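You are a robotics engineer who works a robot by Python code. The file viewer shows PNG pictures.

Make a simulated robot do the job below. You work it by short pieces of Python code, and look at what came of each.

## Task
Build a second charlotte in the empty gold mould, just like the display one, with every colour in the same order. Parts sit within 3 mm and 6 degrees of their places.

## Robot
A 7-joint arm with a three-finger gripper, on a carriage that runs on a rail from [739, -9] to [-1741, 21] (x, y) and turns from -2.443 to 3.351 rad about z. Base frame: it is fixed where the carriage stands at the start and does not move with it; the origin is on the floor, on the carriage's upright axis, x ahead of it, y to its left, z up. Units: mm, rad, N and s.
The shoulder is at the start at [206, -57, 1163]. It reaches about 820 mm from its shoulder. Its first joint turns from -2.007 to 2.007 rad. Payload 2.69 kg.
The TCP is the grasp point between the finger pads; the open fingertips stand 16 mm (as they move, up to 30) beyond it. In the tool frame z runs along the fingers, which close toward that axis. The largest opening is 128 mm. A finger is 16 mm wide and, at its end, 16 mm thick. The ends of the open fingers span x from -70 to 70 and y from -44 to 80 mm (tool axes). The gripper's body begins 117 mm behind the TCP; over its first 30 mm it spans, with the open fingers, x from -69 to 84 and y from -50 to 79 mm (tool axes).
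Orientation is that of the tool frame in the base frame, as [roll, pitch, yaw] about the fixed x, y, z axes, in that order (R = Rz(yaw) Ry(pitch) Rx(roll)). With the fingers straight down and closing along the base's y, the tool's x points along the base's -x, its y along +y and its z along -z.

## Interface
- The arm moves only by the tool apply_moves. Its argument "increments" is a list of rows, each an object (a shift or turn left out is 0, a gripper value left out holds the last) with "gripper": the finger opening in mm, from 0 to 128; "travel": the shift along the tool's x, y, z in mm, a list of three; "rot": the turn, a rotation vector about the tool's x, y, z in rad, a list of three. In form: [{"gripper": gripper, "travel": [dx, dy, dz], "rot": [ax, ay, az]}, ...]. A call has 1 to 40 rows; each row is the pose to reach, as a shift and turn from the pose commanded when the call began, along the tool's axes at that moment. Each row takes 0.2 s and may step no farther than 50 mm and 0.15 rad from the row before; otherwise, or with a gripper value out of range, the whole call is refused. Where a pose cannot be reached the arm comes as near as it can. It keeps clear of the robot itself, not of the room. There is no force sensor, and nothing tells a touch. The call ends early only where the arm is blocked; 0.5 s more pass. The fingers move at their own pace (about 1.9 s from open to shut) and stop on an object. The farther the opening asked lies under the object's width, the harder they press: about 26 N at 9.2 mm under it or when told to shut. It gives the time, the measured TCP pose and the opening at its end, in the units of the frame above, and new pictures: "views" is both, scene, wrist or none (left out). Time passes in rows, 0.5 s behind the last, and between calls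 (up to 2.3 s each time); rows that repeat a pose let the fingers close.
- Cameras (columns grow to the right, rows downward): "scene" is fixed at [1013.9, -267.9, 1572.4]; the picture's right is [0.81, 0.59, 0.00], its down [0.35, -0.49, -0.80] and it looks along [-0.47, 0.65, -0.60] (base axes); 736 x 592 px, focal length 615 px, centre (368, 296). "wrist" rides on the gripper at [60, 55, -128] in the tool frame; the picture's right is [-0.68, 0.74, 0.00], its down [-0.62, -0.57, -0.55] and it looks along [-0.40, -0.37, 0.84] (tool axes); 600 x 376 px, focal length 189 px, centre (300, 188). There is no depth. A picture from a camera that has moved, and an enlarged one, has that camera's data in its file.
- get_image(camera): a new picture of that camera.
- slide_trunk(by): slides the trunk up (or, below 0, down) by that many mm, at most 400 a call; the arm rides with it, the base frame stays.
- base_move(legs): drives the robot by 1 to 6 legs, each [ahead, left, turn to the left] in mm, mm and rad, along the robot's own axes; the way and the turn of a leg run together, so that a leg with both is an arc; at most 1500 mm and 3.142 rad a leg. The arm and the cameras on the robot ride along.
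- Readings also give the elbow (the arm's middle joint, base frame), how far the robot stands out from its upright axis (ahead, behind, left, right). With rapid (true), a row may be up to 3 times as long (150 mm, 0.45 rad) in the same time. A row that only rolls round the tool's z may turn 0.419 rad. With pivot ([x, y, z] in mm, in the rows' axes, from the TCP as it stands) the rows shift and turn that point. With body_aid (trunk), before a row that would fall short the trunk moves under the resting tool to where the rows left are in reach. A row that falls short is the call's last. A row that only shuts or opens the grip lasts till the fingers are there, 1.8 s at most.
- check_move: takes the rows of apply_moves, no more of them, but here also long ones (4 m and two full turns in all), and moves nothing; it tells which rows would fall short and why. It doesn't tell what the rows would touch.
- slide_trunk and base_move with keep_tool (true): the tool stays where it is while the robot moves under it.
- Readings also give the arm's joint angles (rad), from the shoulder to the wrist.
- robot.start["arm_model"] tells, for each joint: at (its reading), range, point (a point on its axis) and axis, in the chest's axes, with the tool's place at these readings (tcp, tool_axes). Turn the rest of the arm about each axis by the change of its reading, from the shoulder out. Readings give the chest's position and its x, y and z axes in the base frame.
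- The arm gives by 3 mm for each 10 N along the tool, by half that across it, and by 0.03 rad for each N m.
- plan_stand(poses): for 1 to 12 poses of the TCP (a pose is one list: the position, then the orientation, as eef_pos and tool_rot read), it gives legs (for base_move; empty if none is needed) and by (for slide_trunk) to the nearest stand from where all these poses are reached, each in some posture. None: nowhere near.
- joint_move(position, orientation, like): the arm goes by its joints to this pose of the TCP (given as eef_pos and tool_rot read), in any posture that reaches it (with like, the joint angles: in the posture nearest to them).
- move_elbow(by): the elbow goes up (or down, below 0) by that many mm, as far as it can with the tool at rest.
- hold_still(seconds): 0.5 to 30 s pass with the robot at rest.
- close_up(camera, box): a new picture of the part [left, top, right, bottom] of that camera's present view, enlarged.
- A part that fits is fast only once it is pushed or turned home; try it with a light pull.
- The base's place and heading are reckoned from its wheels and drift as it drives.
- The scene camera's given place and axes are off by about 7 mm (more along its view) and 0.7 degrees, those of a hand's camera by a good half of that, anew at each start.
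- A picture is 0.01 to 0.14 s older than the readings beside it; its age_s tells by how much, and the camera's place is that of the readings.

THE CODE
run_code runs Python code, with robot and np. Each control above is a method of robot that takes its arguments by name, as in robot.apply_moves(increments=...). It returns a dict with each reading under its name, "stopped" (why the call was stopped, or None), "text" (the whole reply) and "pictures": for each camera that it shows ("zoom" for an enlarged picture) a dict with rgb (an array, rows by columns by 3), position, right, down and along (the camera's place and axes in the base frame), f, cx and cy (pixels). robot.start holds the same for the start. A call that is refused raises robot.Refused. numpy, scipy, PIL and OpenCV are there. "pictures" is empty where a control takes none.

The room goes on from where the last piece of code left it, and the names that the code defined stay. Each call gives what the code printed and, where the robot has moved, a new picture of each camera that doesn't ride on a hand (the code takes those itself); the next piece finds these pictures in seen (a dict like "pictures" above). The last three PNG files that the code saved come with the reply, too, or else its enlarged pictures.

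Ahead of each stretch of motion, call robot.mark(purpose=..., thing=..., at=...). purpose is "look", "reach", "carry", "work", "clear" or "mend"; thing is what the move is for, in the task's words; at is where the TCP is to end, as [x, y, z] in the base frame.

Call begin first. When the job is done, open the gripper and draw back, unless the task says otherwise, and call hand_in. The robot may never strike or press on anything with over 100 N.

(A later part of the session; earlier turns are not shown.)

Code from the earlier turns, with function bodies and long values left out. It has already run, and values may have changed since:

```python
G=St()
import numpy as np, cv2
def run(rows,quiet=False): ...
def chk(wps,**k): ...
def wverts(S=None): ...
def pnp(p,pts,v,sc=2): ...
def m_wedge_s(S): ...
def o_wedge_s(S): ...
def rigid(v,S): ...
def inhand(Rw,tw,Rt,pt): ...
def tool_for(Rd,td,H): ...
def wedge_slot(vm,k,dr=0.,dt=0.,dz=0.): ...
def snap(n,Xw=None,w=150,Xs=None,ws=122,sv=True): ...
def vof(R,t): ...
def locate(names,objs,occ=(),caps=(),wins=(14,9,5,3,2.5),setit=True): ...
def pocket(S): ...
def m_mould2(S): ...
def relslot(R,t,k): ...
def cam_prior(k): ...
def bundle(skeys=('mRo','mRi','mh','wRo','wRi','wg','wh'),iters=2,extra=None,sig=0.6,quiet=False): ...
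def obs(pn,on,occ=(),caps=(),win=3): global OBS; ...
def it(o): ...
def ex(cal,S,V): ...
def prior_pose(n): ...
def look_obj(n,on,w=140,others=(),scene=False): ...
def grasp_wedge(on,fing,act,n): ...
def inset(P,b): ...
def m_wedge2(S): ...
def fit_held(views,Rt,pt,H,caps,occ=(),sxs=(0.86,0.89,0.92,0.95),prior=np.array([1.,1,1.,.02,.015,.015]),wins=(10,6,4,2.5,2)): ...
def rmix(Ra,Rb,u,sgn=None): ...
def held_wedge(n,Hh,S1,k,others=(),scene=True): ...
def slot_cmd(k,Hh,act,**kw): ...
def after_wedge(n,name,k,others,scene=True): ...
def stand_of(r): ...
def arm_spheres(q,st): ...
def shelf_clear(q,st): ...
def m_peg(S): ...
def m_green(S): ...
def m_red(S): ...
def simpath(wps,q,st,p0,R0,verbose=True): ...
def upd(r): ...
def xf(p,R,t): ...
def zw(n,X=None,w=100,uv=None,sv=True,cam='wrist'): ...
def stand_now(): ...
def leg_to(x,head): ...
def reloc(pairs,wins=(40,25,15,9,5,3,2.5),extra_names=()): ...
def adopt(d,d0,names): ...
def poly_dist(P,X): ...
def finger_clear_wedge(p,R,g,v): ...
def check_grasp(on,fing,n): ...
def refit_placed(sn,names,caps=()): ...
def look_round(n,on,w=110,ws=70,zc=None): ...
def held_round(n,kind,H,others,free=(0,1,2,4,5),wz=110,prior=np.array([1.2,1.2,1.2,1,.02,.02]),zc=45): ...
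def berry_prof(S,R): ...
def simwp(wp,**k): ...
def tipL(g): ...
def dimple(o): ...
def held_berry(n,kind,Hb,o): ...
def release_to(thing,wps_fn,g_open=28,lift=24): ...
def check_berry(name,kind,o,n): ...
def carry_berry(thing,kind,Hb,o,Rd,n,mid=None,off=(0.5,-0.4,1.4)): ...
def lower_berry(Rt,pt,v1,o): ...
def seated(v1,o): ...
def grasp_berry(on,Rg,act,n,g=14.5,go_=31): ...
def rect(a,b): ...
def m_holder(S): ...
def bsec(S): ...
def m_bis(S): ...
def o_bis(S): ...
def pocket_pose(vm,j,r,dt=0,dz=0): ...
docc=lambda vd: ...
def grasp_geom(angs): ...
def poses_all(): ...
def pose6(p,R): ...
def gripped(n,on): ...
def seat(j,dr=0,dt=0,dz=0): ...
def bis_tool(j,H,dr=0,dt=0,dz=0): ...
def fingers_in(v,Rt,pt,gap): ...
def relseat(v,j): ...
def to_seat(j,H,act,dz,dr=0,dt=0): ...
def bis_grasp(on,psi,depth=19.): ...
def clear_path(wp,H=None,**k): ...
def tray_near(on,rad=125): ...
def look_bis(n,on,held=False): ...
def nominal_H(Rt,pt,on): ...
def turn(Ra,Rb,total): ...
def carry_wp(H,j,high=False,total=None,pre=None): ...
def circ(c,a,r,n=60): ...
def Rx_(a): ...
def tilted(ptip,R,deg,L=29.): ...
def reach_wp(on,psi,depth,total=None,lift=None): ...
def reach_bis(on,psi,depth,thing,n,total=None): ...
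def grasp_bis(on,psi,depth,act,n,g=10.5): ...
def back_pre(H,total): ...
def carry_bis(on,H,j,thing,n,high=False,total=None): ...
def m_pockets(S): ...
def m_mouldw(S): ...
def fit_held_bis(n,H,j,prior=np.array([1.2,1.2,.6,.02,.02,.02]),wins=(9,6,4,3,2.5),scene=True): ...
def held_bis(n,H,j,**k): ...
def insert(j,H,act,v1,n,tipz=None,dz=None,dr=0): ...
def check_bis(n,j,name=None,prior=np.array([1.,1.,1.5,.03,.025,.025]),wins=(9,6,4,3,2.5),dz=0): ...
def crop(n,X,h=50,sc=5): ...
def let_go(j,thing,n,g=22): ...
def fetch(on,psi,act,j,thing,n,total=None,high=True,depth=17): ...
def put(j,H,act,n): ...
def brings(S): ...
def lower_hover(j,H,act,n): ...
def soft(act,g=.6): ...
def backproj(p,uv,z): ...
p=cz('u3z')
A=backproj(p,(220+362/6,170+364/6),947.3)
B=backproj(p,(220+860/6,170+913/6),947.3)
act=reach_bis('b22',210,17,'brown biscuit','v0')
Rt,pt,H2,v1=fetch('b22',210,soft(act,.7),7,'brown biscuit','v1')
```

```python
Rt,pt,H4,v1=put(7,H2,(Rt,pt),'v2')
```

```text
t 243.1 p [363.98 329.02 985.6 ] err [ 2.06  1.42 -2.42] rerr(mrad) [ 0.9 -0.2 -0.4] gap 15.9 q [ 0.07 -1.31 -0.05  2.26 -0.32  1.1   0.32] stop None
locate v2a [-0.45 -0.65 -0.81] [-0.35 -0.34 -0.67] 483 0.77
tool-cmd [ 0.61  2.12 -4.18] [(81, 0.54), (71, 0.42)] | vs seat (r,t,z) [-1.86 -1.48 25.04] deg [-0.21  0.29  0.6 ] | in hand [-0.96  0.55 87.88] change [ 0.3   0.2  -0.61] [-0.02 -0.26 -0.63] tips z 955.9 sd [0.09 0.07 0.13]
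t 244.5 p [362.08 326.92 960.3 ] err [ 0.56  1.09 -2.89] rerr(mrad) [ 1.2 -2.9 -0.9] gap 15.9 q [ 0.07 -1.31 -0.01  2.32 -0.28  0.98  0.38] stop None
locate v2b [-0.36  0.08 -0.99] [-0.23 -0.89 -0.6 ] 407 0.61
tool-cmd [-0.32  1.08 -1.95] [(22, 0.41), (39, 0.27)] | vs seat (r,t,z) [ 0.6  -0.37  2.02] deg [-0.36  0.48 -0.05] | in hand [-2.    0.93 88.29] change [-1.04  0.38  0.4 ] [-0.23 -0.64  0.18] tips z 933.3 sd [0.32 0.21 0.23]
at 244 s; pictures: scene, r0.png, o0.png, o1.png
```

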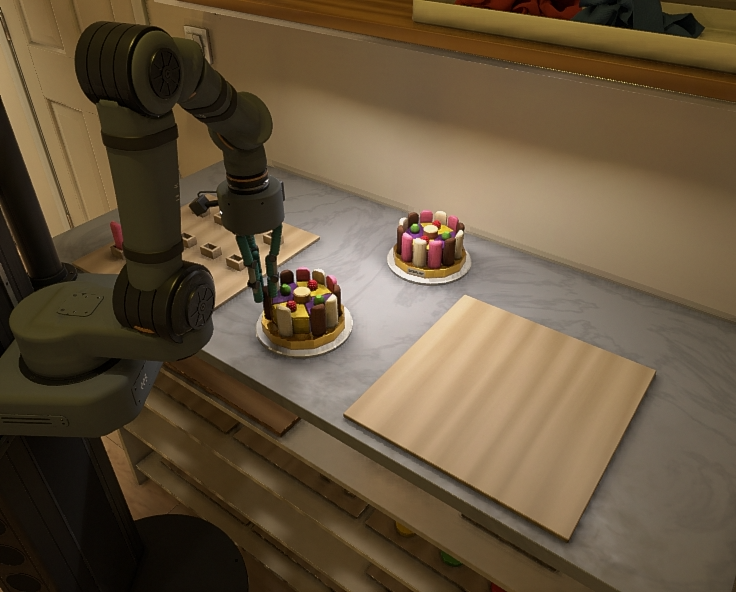

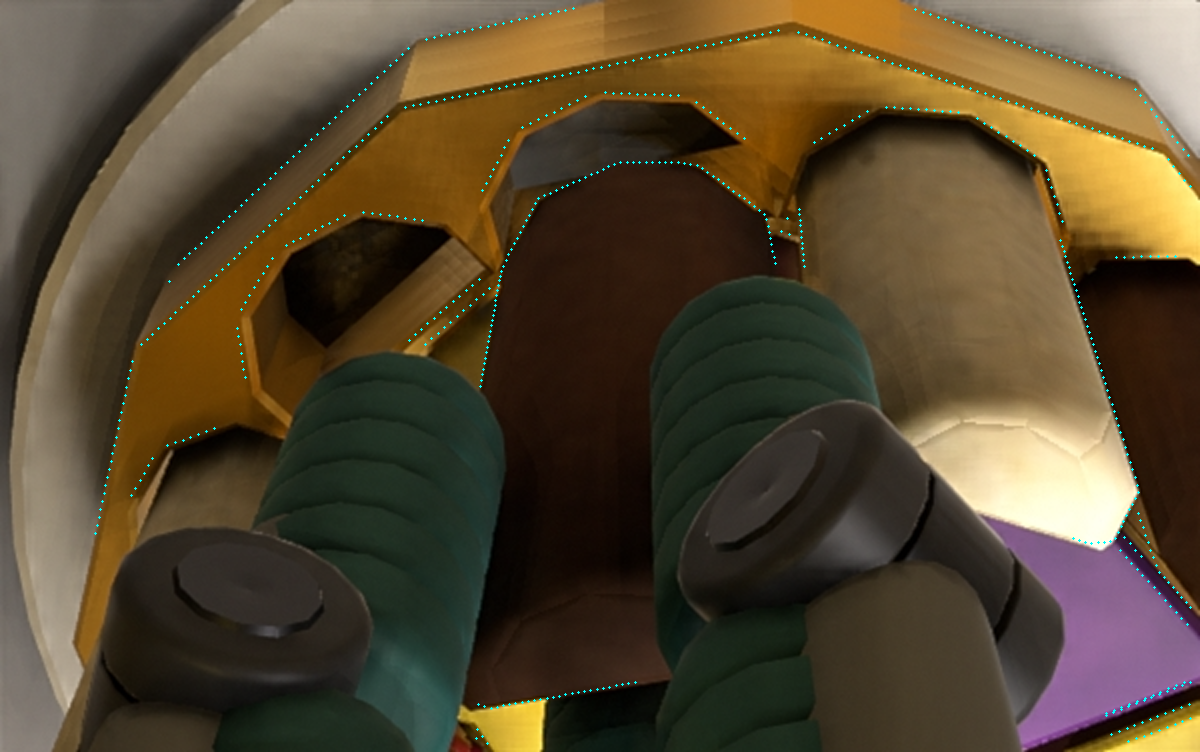

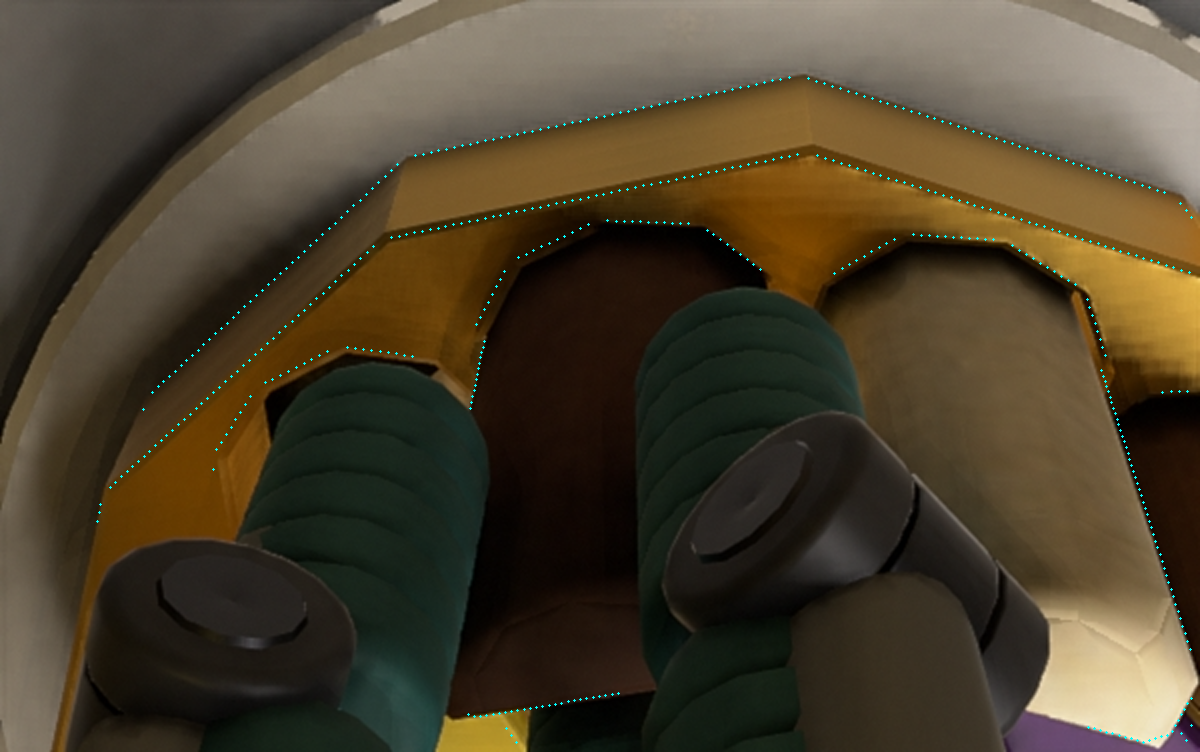

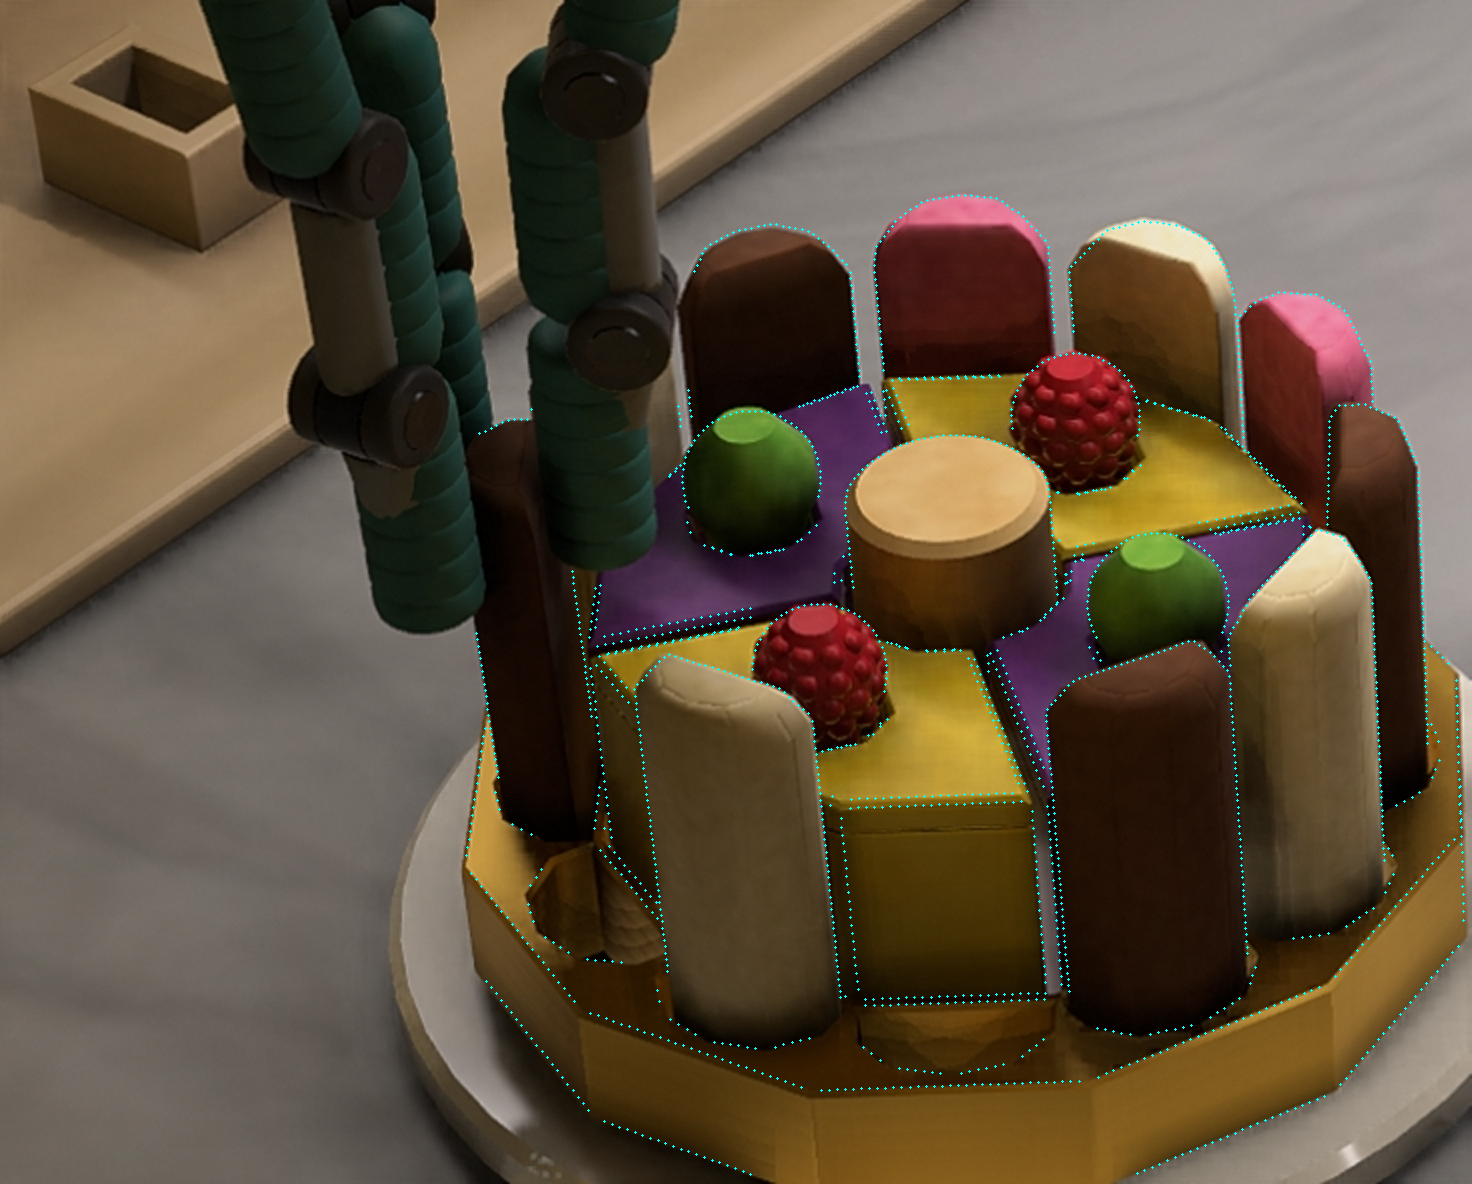

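```python
def let_go(j,thing,n,g=22,down=0):
    robot.mark(purpose='clear',thing=thing,at=[float(x) for x in np.r_[G.cp[:2],984]])
    p=G.cp-[0,0,down]
    run(([(p,G.cR,G.cg)] if down else [])+[(p,G.cR,g)])
    Rt,pt,v1=check_bis(n,j,'B%d'%j);a,b=relseat(v1,j)
    import shutil;shutil.copy('o0.png','r0.png')
    return np.abs(a).max()<1.8 and np.abs(b).max()<3
ok=let_go(7,'brown biscuit','v3',down=2)
if ok: act=reach_bis('b10',210,17,'pink biscuit','w0')
```

```text
t 245.1 p [361.48 325.42 960.2 ] err [-0.04 -0.41 -0.99] rerr(mrad) [ 3.  -3.6 -0.9] gap 21.7 q [ 0.07 -1.31 -0.    2.33 -0.28  0.97  0.38] stop None
locate v3 [-1.58  0.81 -0.01] [ 0.18 -0.42 -0.37] 418 0.68
[(64, 0.18), (32, 0.18)] | vs seat (r,t,z) [ 0.15 -0.89 -0.47] deg [-0.15 -0.35 -1.99] tips z 931.0 sd [0.28 0.13 0.16]
sim: shelf 88 err 0.0 q [-0.87 -1.08  0.59  1.29 -0.43  1.49  0.  ]
t 248.5 p [-51.26 426.16 984.5 ] err [ 0.19 -2.37 -1.5 ] rerr(mrad) [-0.4 -3.2 -1.4] gap 27.7 q [-0.88 -1.07  0.58  1.31 -0.43  1.48  0.01] stop None
shelf now 91
locate w0 [-0.27 -1.56 -1.06] [-0.99  0.79 -0.47] 204 0.23
tool-cmd [ 0.67 -1.49 -1.95] [-2.09  0.14 -1.18] | biscuit shift [-0.02 -0.03  0.  ] [-89.7   0.    0. ] [(58, 0.1)]
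at 248 s; pictures: scene, o1.png, r0.png, o0.png
```

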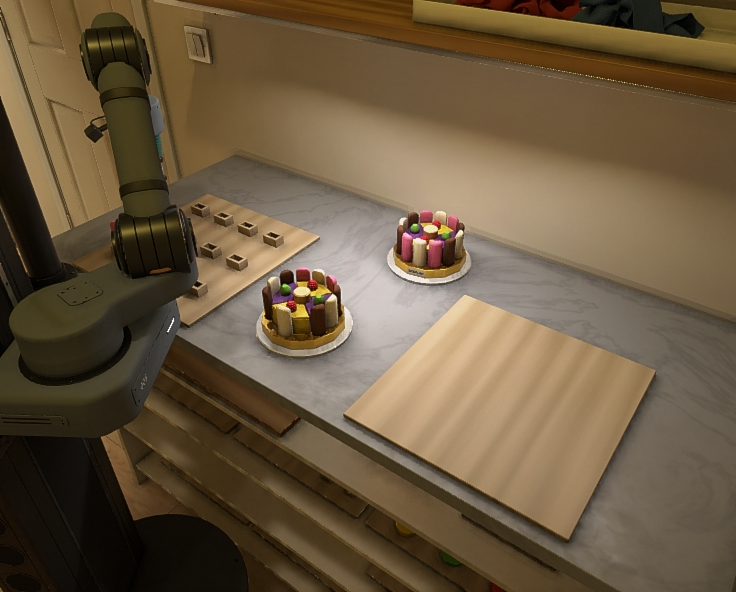

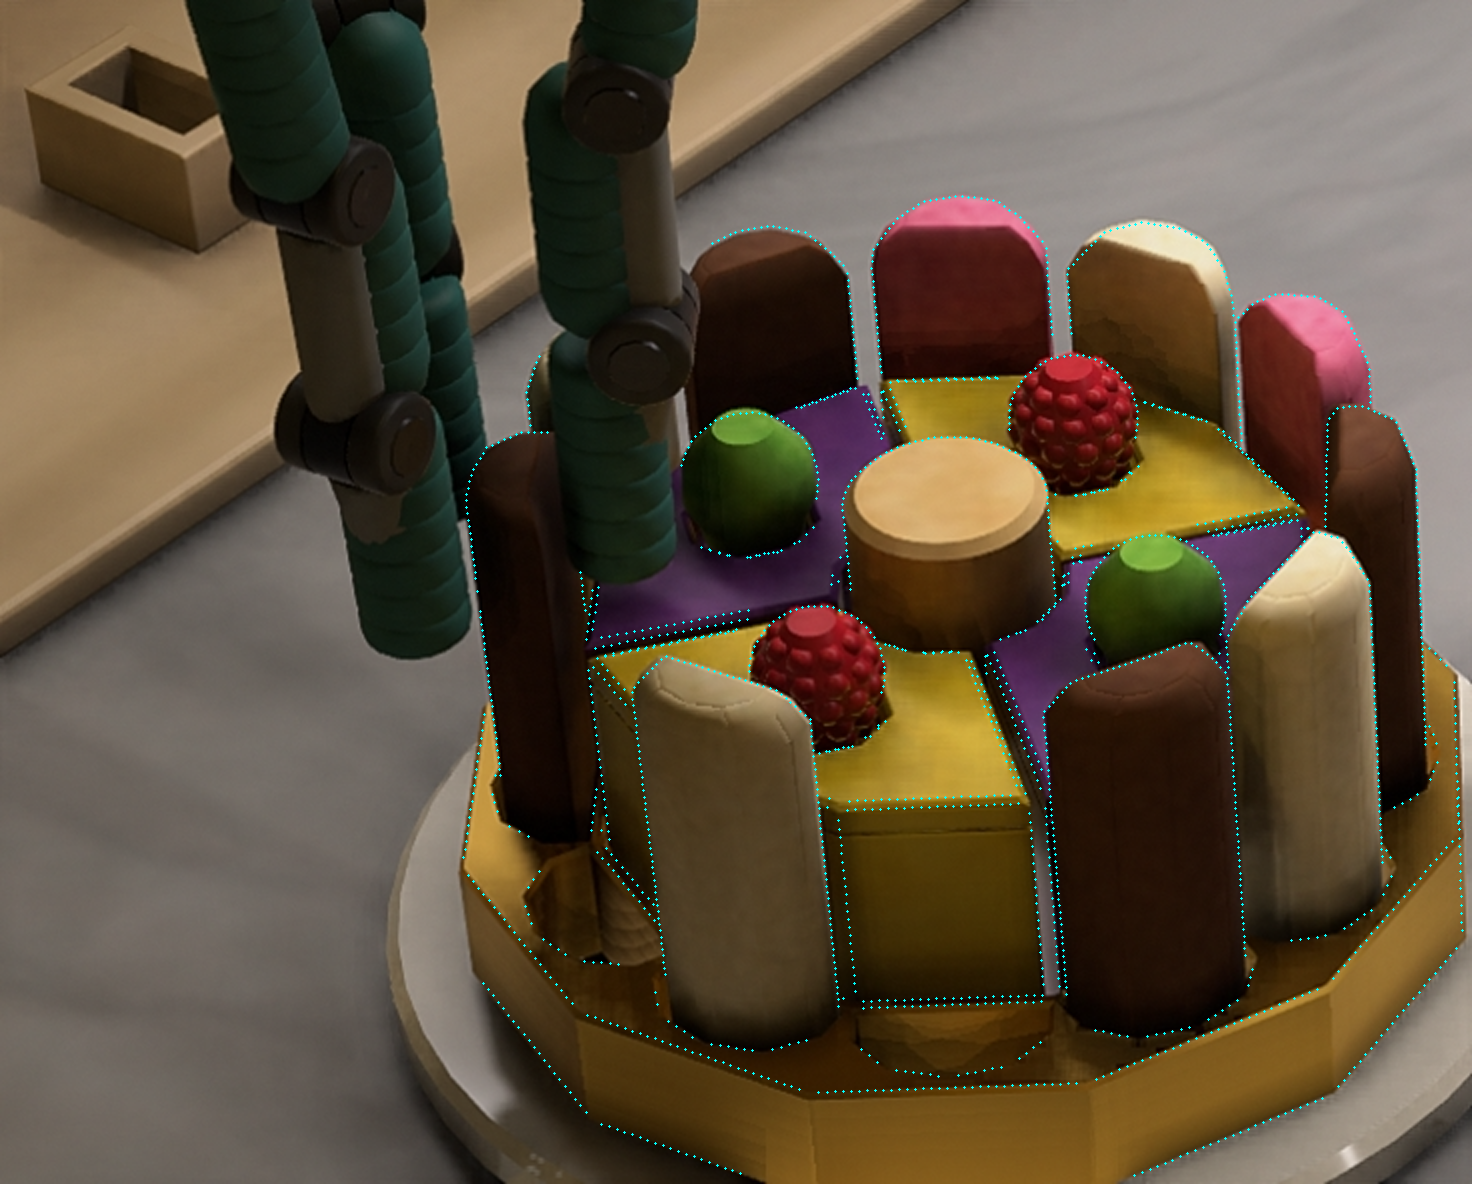

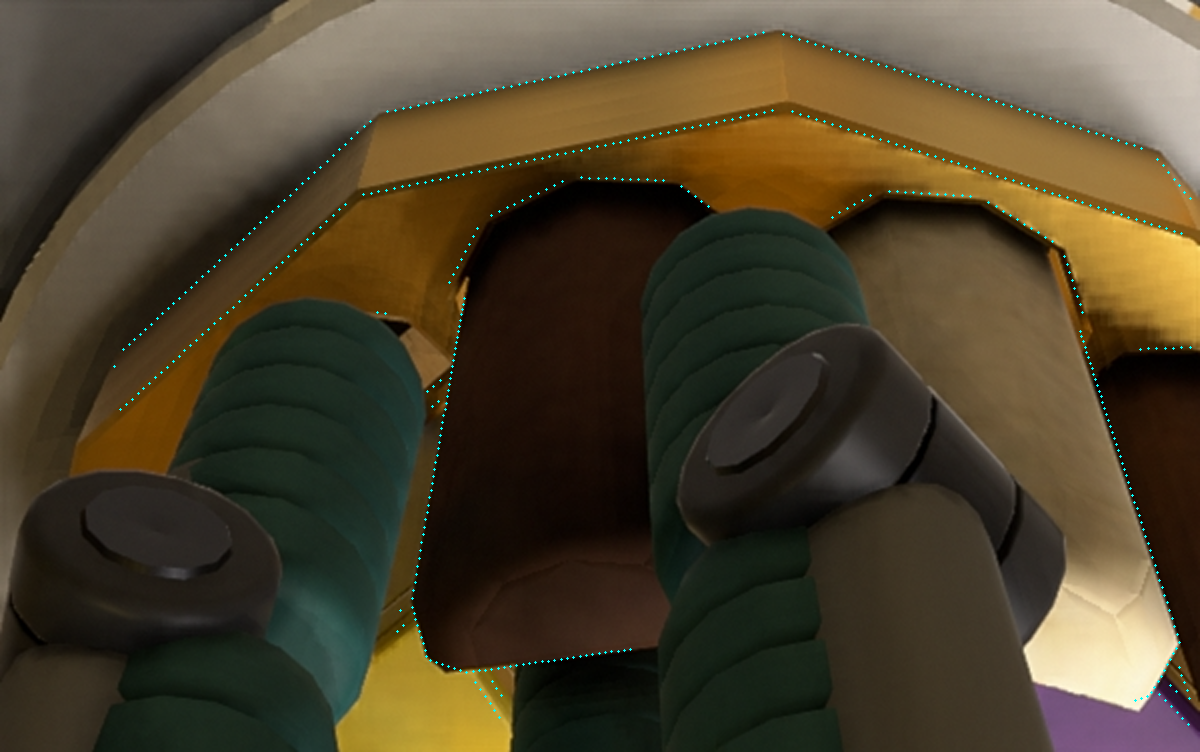

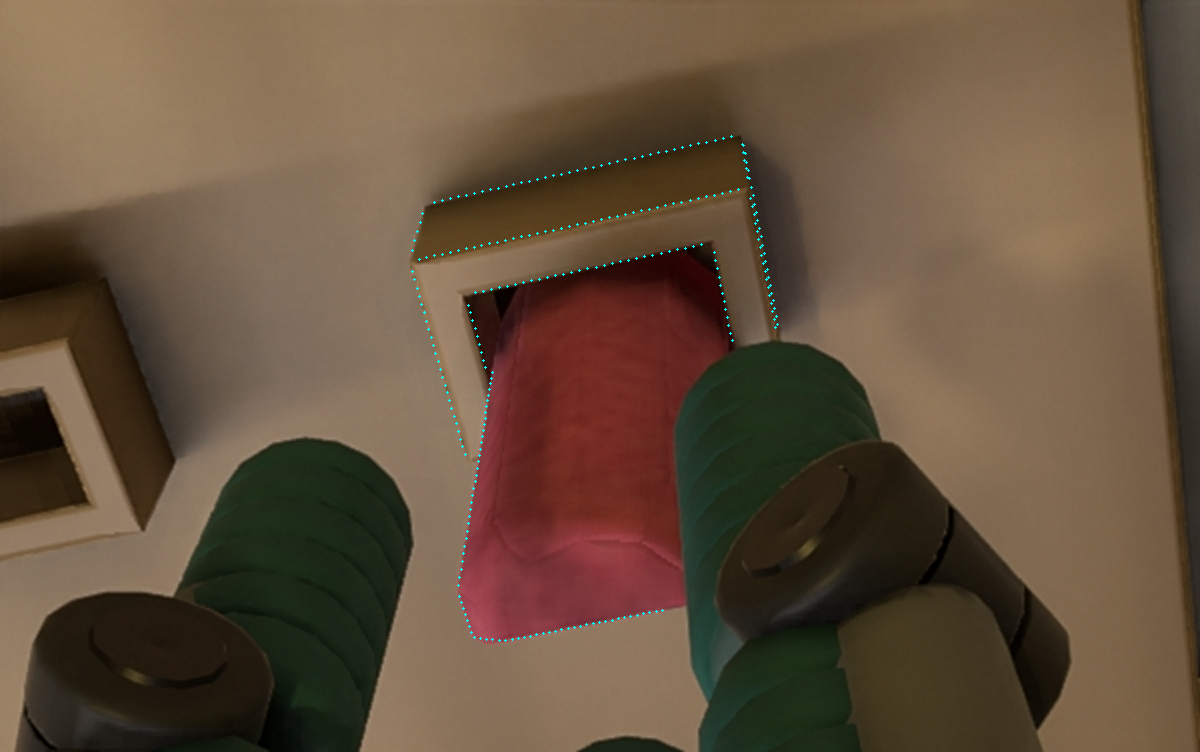

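```python
Rt,pt,H2,v1=fetch('b10',210,soft(act,.7),8,'pink biscuit','w1')
pc,Rc=to_seat(8,H2,(Rt,pt),0);r=chk([(pc,Rc,None,15)])
```

```text
sim: shelf 89 err 0.0 q [-0.85 -1.1   0.63  1.34 -0.39  1.38  0.04]
t 250.2 p [-50.86 429.06 958.2 ] err [ 1.07 -0.48 -1.82] rerr(mrad) [1.7 2.6 1.3] gap 16.3 q [-0.84 -1.11  0.63  1.35 -0.39  1.37  0.05] stop None
locate w1g [-0.   -1.95 -0.53] [-0.79 -0.07 -0.47] 129 0.51
tool-cmd [ 0.1   0.25 -2.65] [1.63 1.75 2.56] | biscuit shift [-0.22  0.43  0.02] [-89.   -0.5   0.1] [(19, 0.09)]
[[15.7, -14.4, 59.3], [16.0, 13.6, 59.3], [-8.4, -0.2, 59.6]] gap 16.3
nominal [-1.42 -0.82 87.47] measured [-0.29 -0.5  87.46] [-0.4  0.6 -0.5]
sim: shelf 86 err 0.0 q [ 0.07 -1.19 -0.23  2.16 -0.41  1.42 -0.42]
16 rows: [-52, 431, 877] [-52, 431, 889] [-49, 430, 907] [-40, 427, 936] [-10, 419, 959] [31, 408, 959] [73, 396, 960] [114, 385, 960] [156, 373, 961] [196, 362, 961] [233, 351, 960] [270, 341, 959] [307, 331, 959] [344, 321, 958] [377, 311, 957] [389, 308, 957]
t 253.9 p [ 387.79  306.03 1044.8 ] err [-0.12 -0.62  0.41] rerr(mrad) [ 1.6 -5.9  0.2] gap 16.3 q [ 0.23 -1.39 -0.15  2.08 -0.42  1.43 -0.38] stop None
locate w1h [-0.7  -0.35 -0.31] [-0.47 -0.03  0.37] 668 0.66
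tool-cmd [-0.78 -0.11  0.4 ] [(84, 0.26), (102, 0.17)] | vs seat (r,t,z) [ 1.85  0.1  85.31] deg [ 0.8  -0.5   0.04] | in hand [-0.36 -0.88 88.56] change [ 0.5  -0.22  1.1 ] [ 0.14  0.92 -0.09] tips z 1016.8 sd [0.09 0.06 0.12]
every row is in reach
at 254 s; pictures: scene, r0.png, o0.png, o1.png
```

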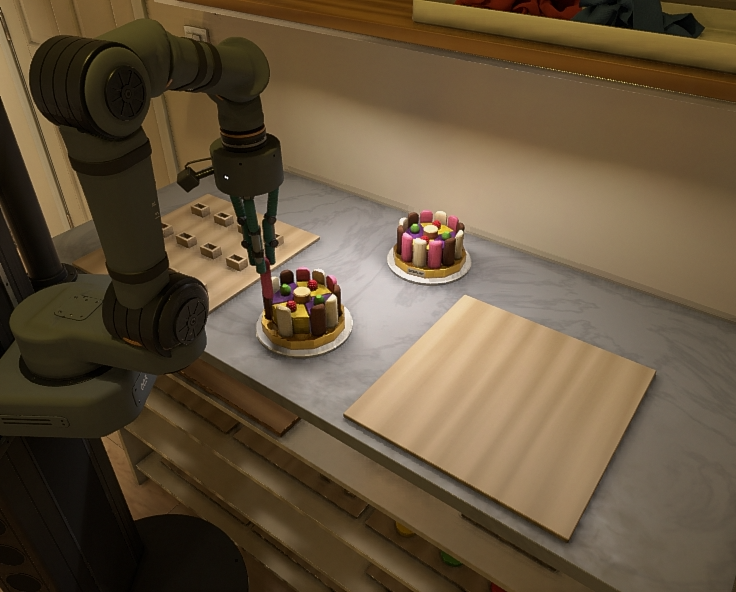

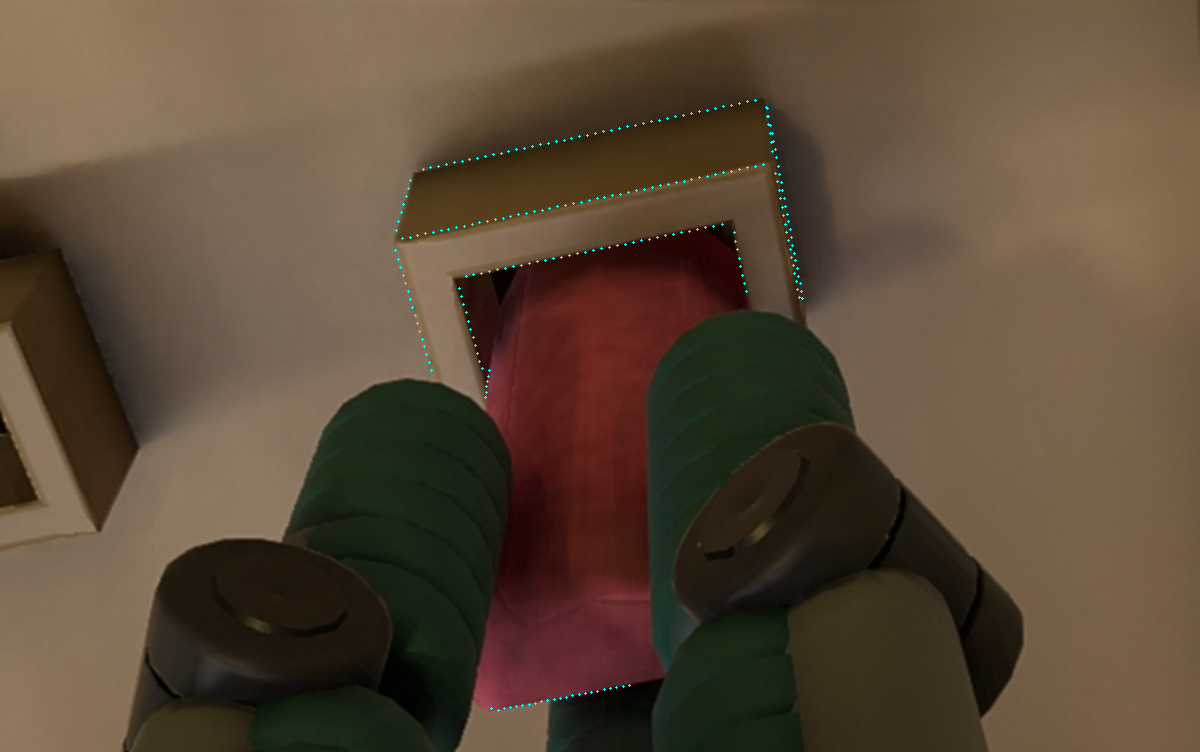

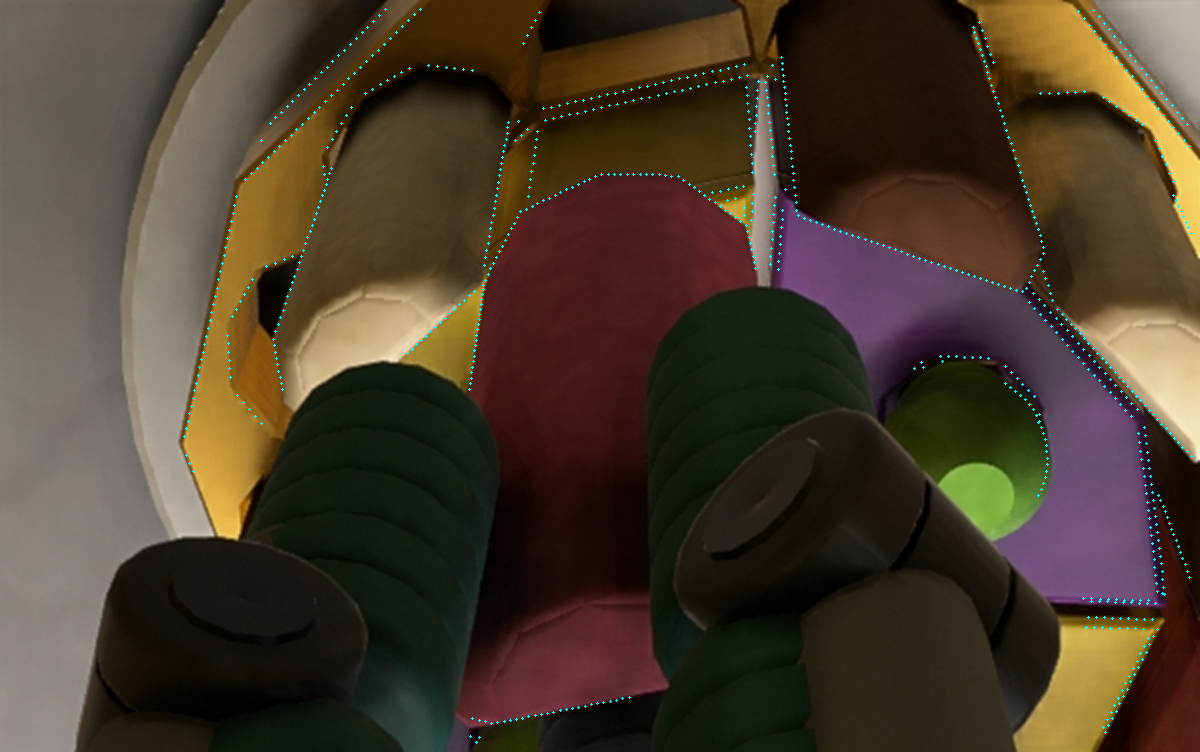

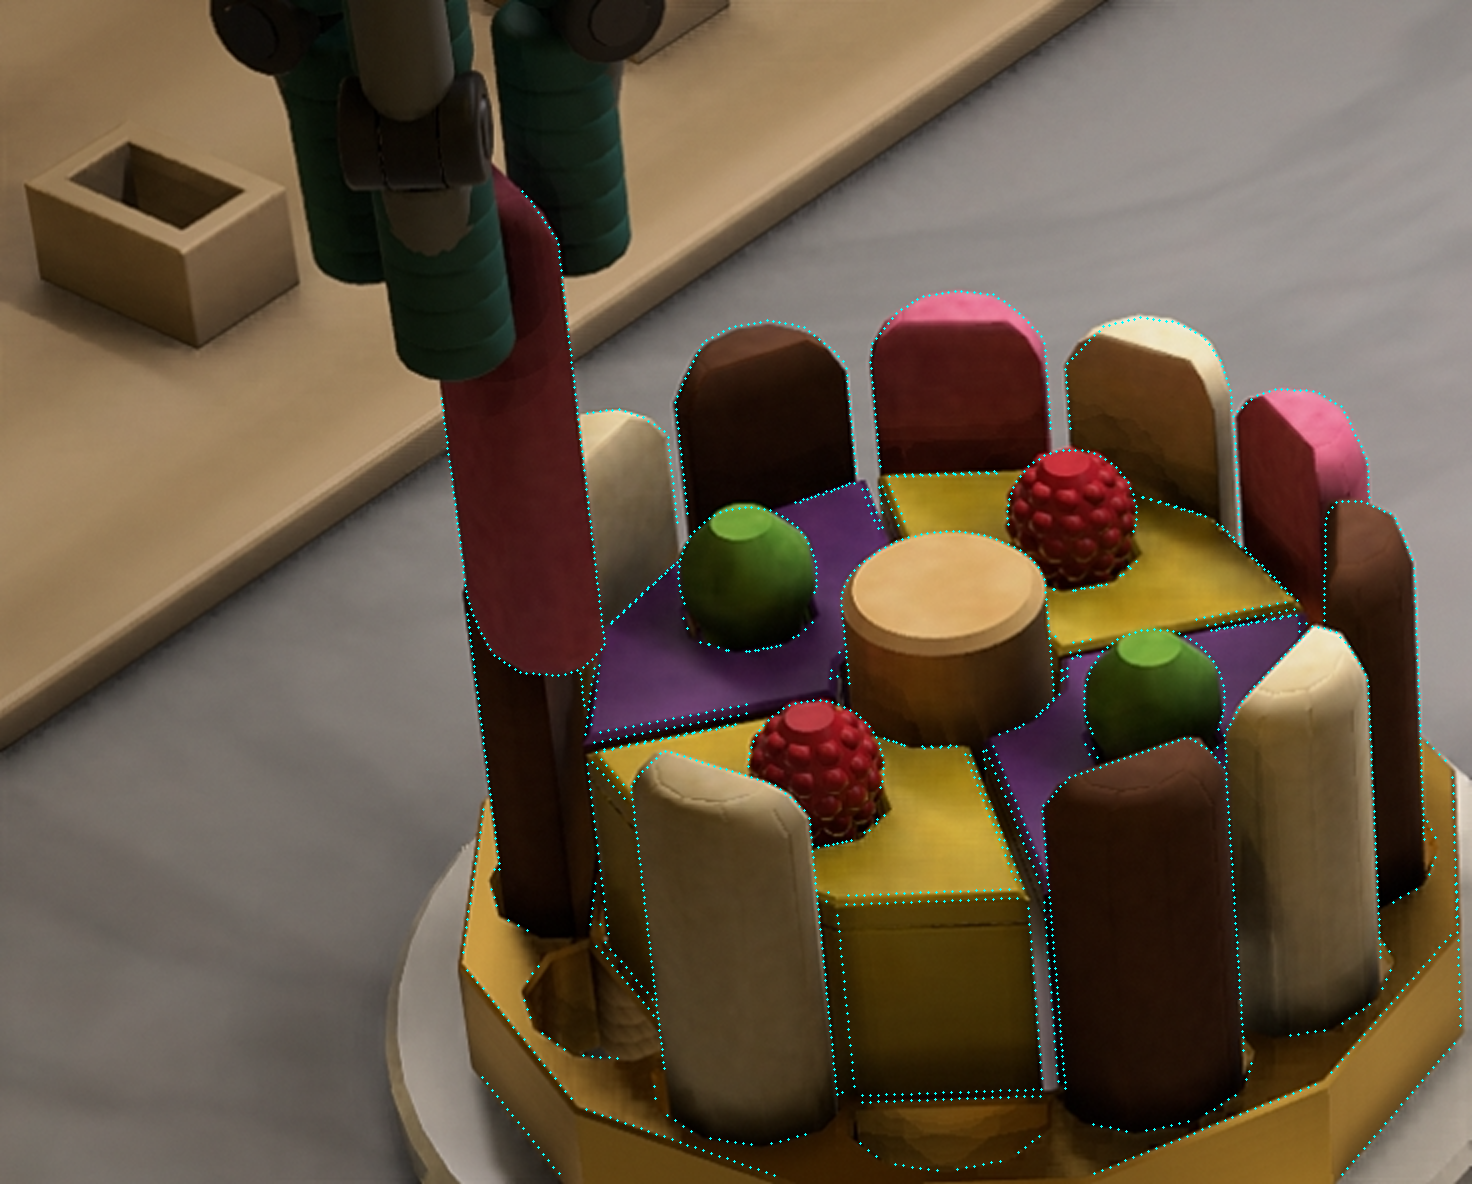

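```python
Rt,pt,H4,v1=put(8,H2,(Rt,pt-[0,0,2]),'w2')
```

```text
t 255.2 p [390.49 307.53 985.5 ] err [ 1.66  0.72 -2.07] rerr(mrad) [-2.  -4.5  1.3] gap 16.3 q [ 0.25 -1.4  -0.07  2.27 -0.3   1.09 -0.28] stop None
locate w2a [-0.21 -1.19 -0.61] [-0.23 -0.7  -0.06] 470 0.64
tool-cmd [ 0.5   1.31 -1.51] [(83, 0.32), (63, 0.41)] | vs seat (r,t,z) [-0.83  0.45 27.01] deg [ 0.35 -0.    0.19] | in hand [-0.11 -0.65 88.13] change [ 0.25  0.23 -0.43] [ 0.2   0.1  -0.06] tips z 958.0 sd [0.09 0.07 0.14]
t 256.7 p [388.49 307.33 957.6 ] err [-0.11  1.33 -3.15] rerr(mrad) [-3.3 -2.8  3.8] gap 15.9 q [ 0.26 -1.4  -0.02  2.34 -0.24  0.93 -0.24] stop None
locate w2b [-2.37 -0.95 -0.13] [-0.09 -0.43  0.46] 439 0.64
tool-cmd [-0.55  1.51 -2.07] [(19, 0.07), (14, 0.29)] | vs seat (r,t,z) [ 0.05 -1.14 -0.5 ] deg [-0.2   0.14 -0.04] | in hand [-0.41 -0.89 88.28] change [-0.3  -0.24  0.15] [ 0.06 -0.31  0.12] tips z 930.7 sd [0.33 0.25 0.39]
at 257 s; pictures: scene, r0.png, o0.png, o1.png
```

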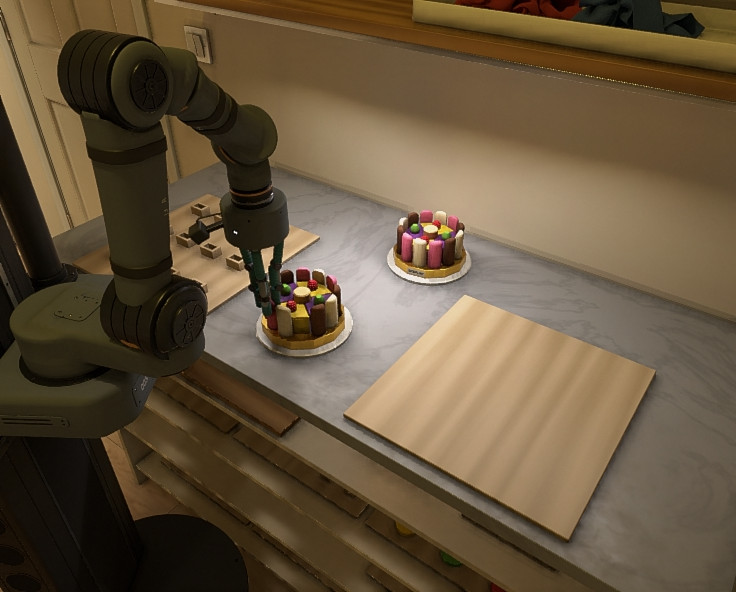

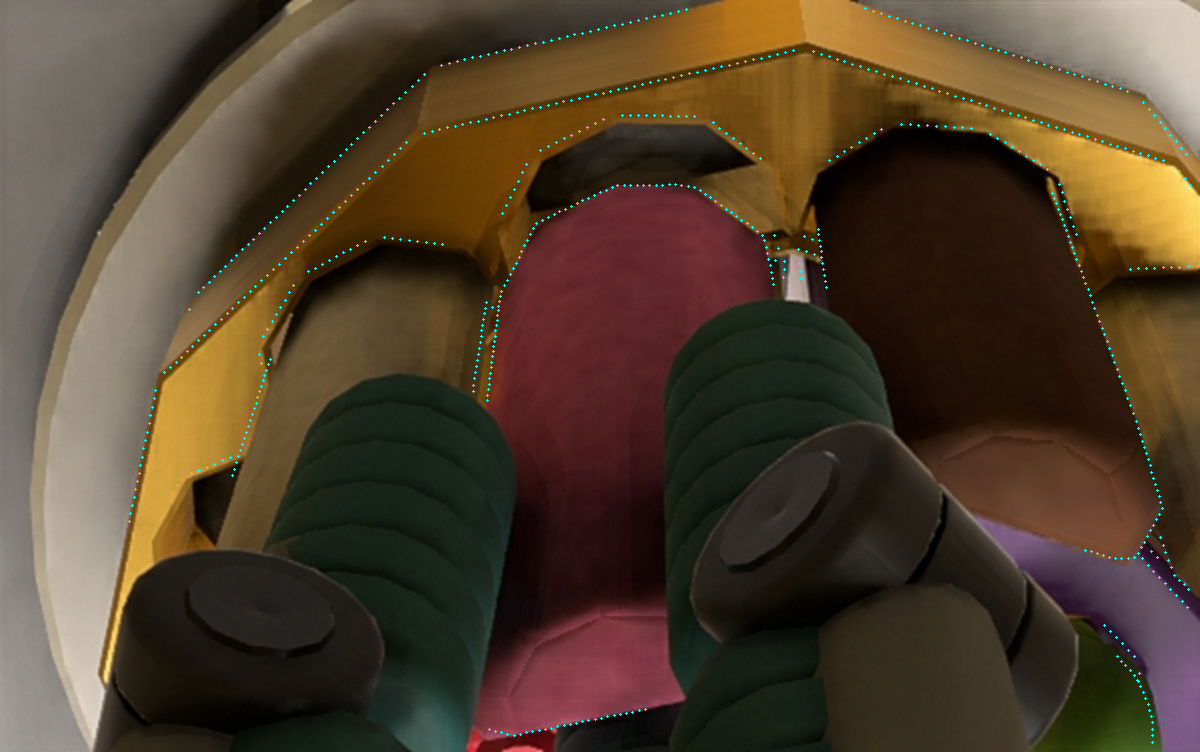

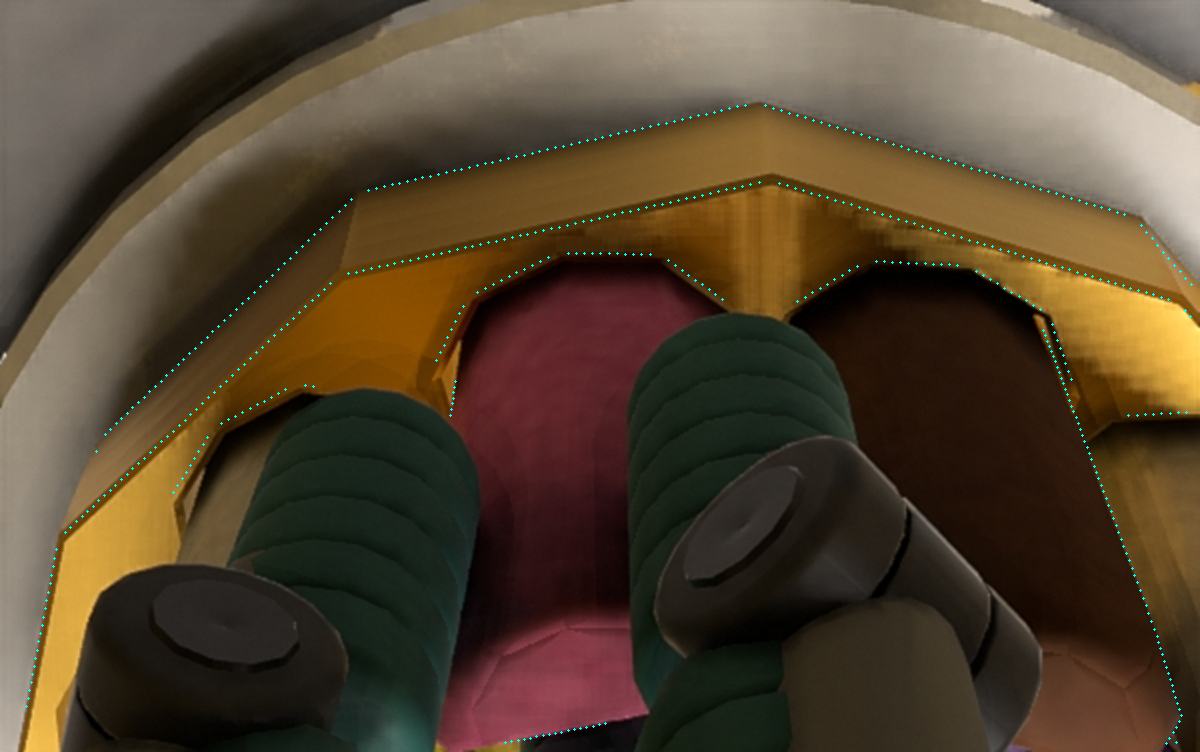

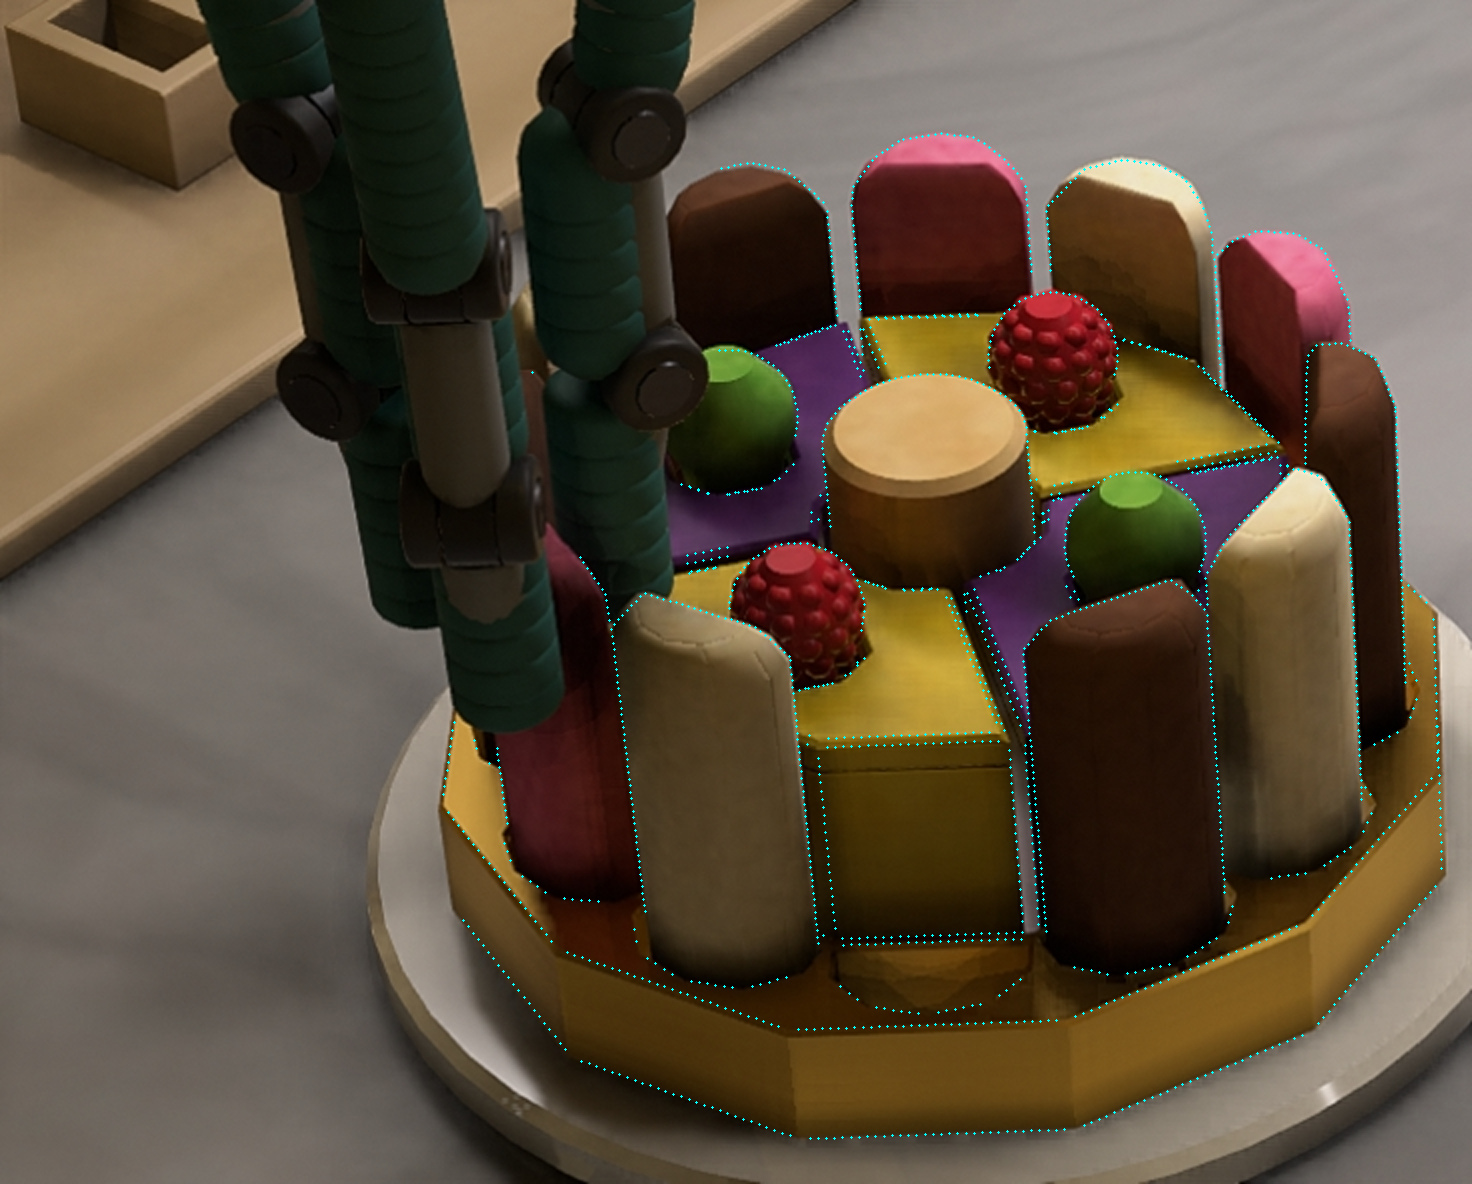

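```python
ok=let_go(8,'pink biscuit','w3')
if ok: act=reach_bis('b00',210,17,'pink biscuit','x0')
```

```text
t 257.3 p [388.69 306.13 958.9 ] err [ 0.09  0.13 -1.85] rerr(mrad) [-1.3 -2.6  4.8] gap 21.6 q [ 0.26 -1.41 -0.02  2.35 -0.24  0.93 -0.23] stop None
locate w3 [-2.16 -1.43  0.2 ] [-0.14 -0.2   0.25] 426 0.63
[(40, 0.13), (17, 0.11)] | vs seat (r,t,z) [-0.17 -0.79 -0.27] deg [ 0.2  -0.09  0.21] tips z 930.0 sd [0.26 0.24 0.35]
sim: shelf 196 err 0.0 q [-0.75 -1.46  0.47  1.51 -0.39  1.38  0.3 ]
t 260.6 p [-51.82 319.06 982.6 ] err [-1.15  0.44 -3.4 ] rerr(mrad) [ 4.2 -5.2 -3.4] gap 27.7 q [-0.77 -1.44  0.47  1.52 -0.39  1.37  0.31] stop None
shelf now 197
locate x0 [-0.13 -0.92 -1.25] [-0.41  0.73 -0.03] 207 0.26
tool-cmd [-0.38  1.17 -3.19] [ 2.05 -5.47 -2.94] | biscuit shift [ 0. -0.  0.] [-89.6   0.    0. ] [(62, 0.11)]
at 261 s; pictures: scene, o1.png, r0.png, o0.png
```

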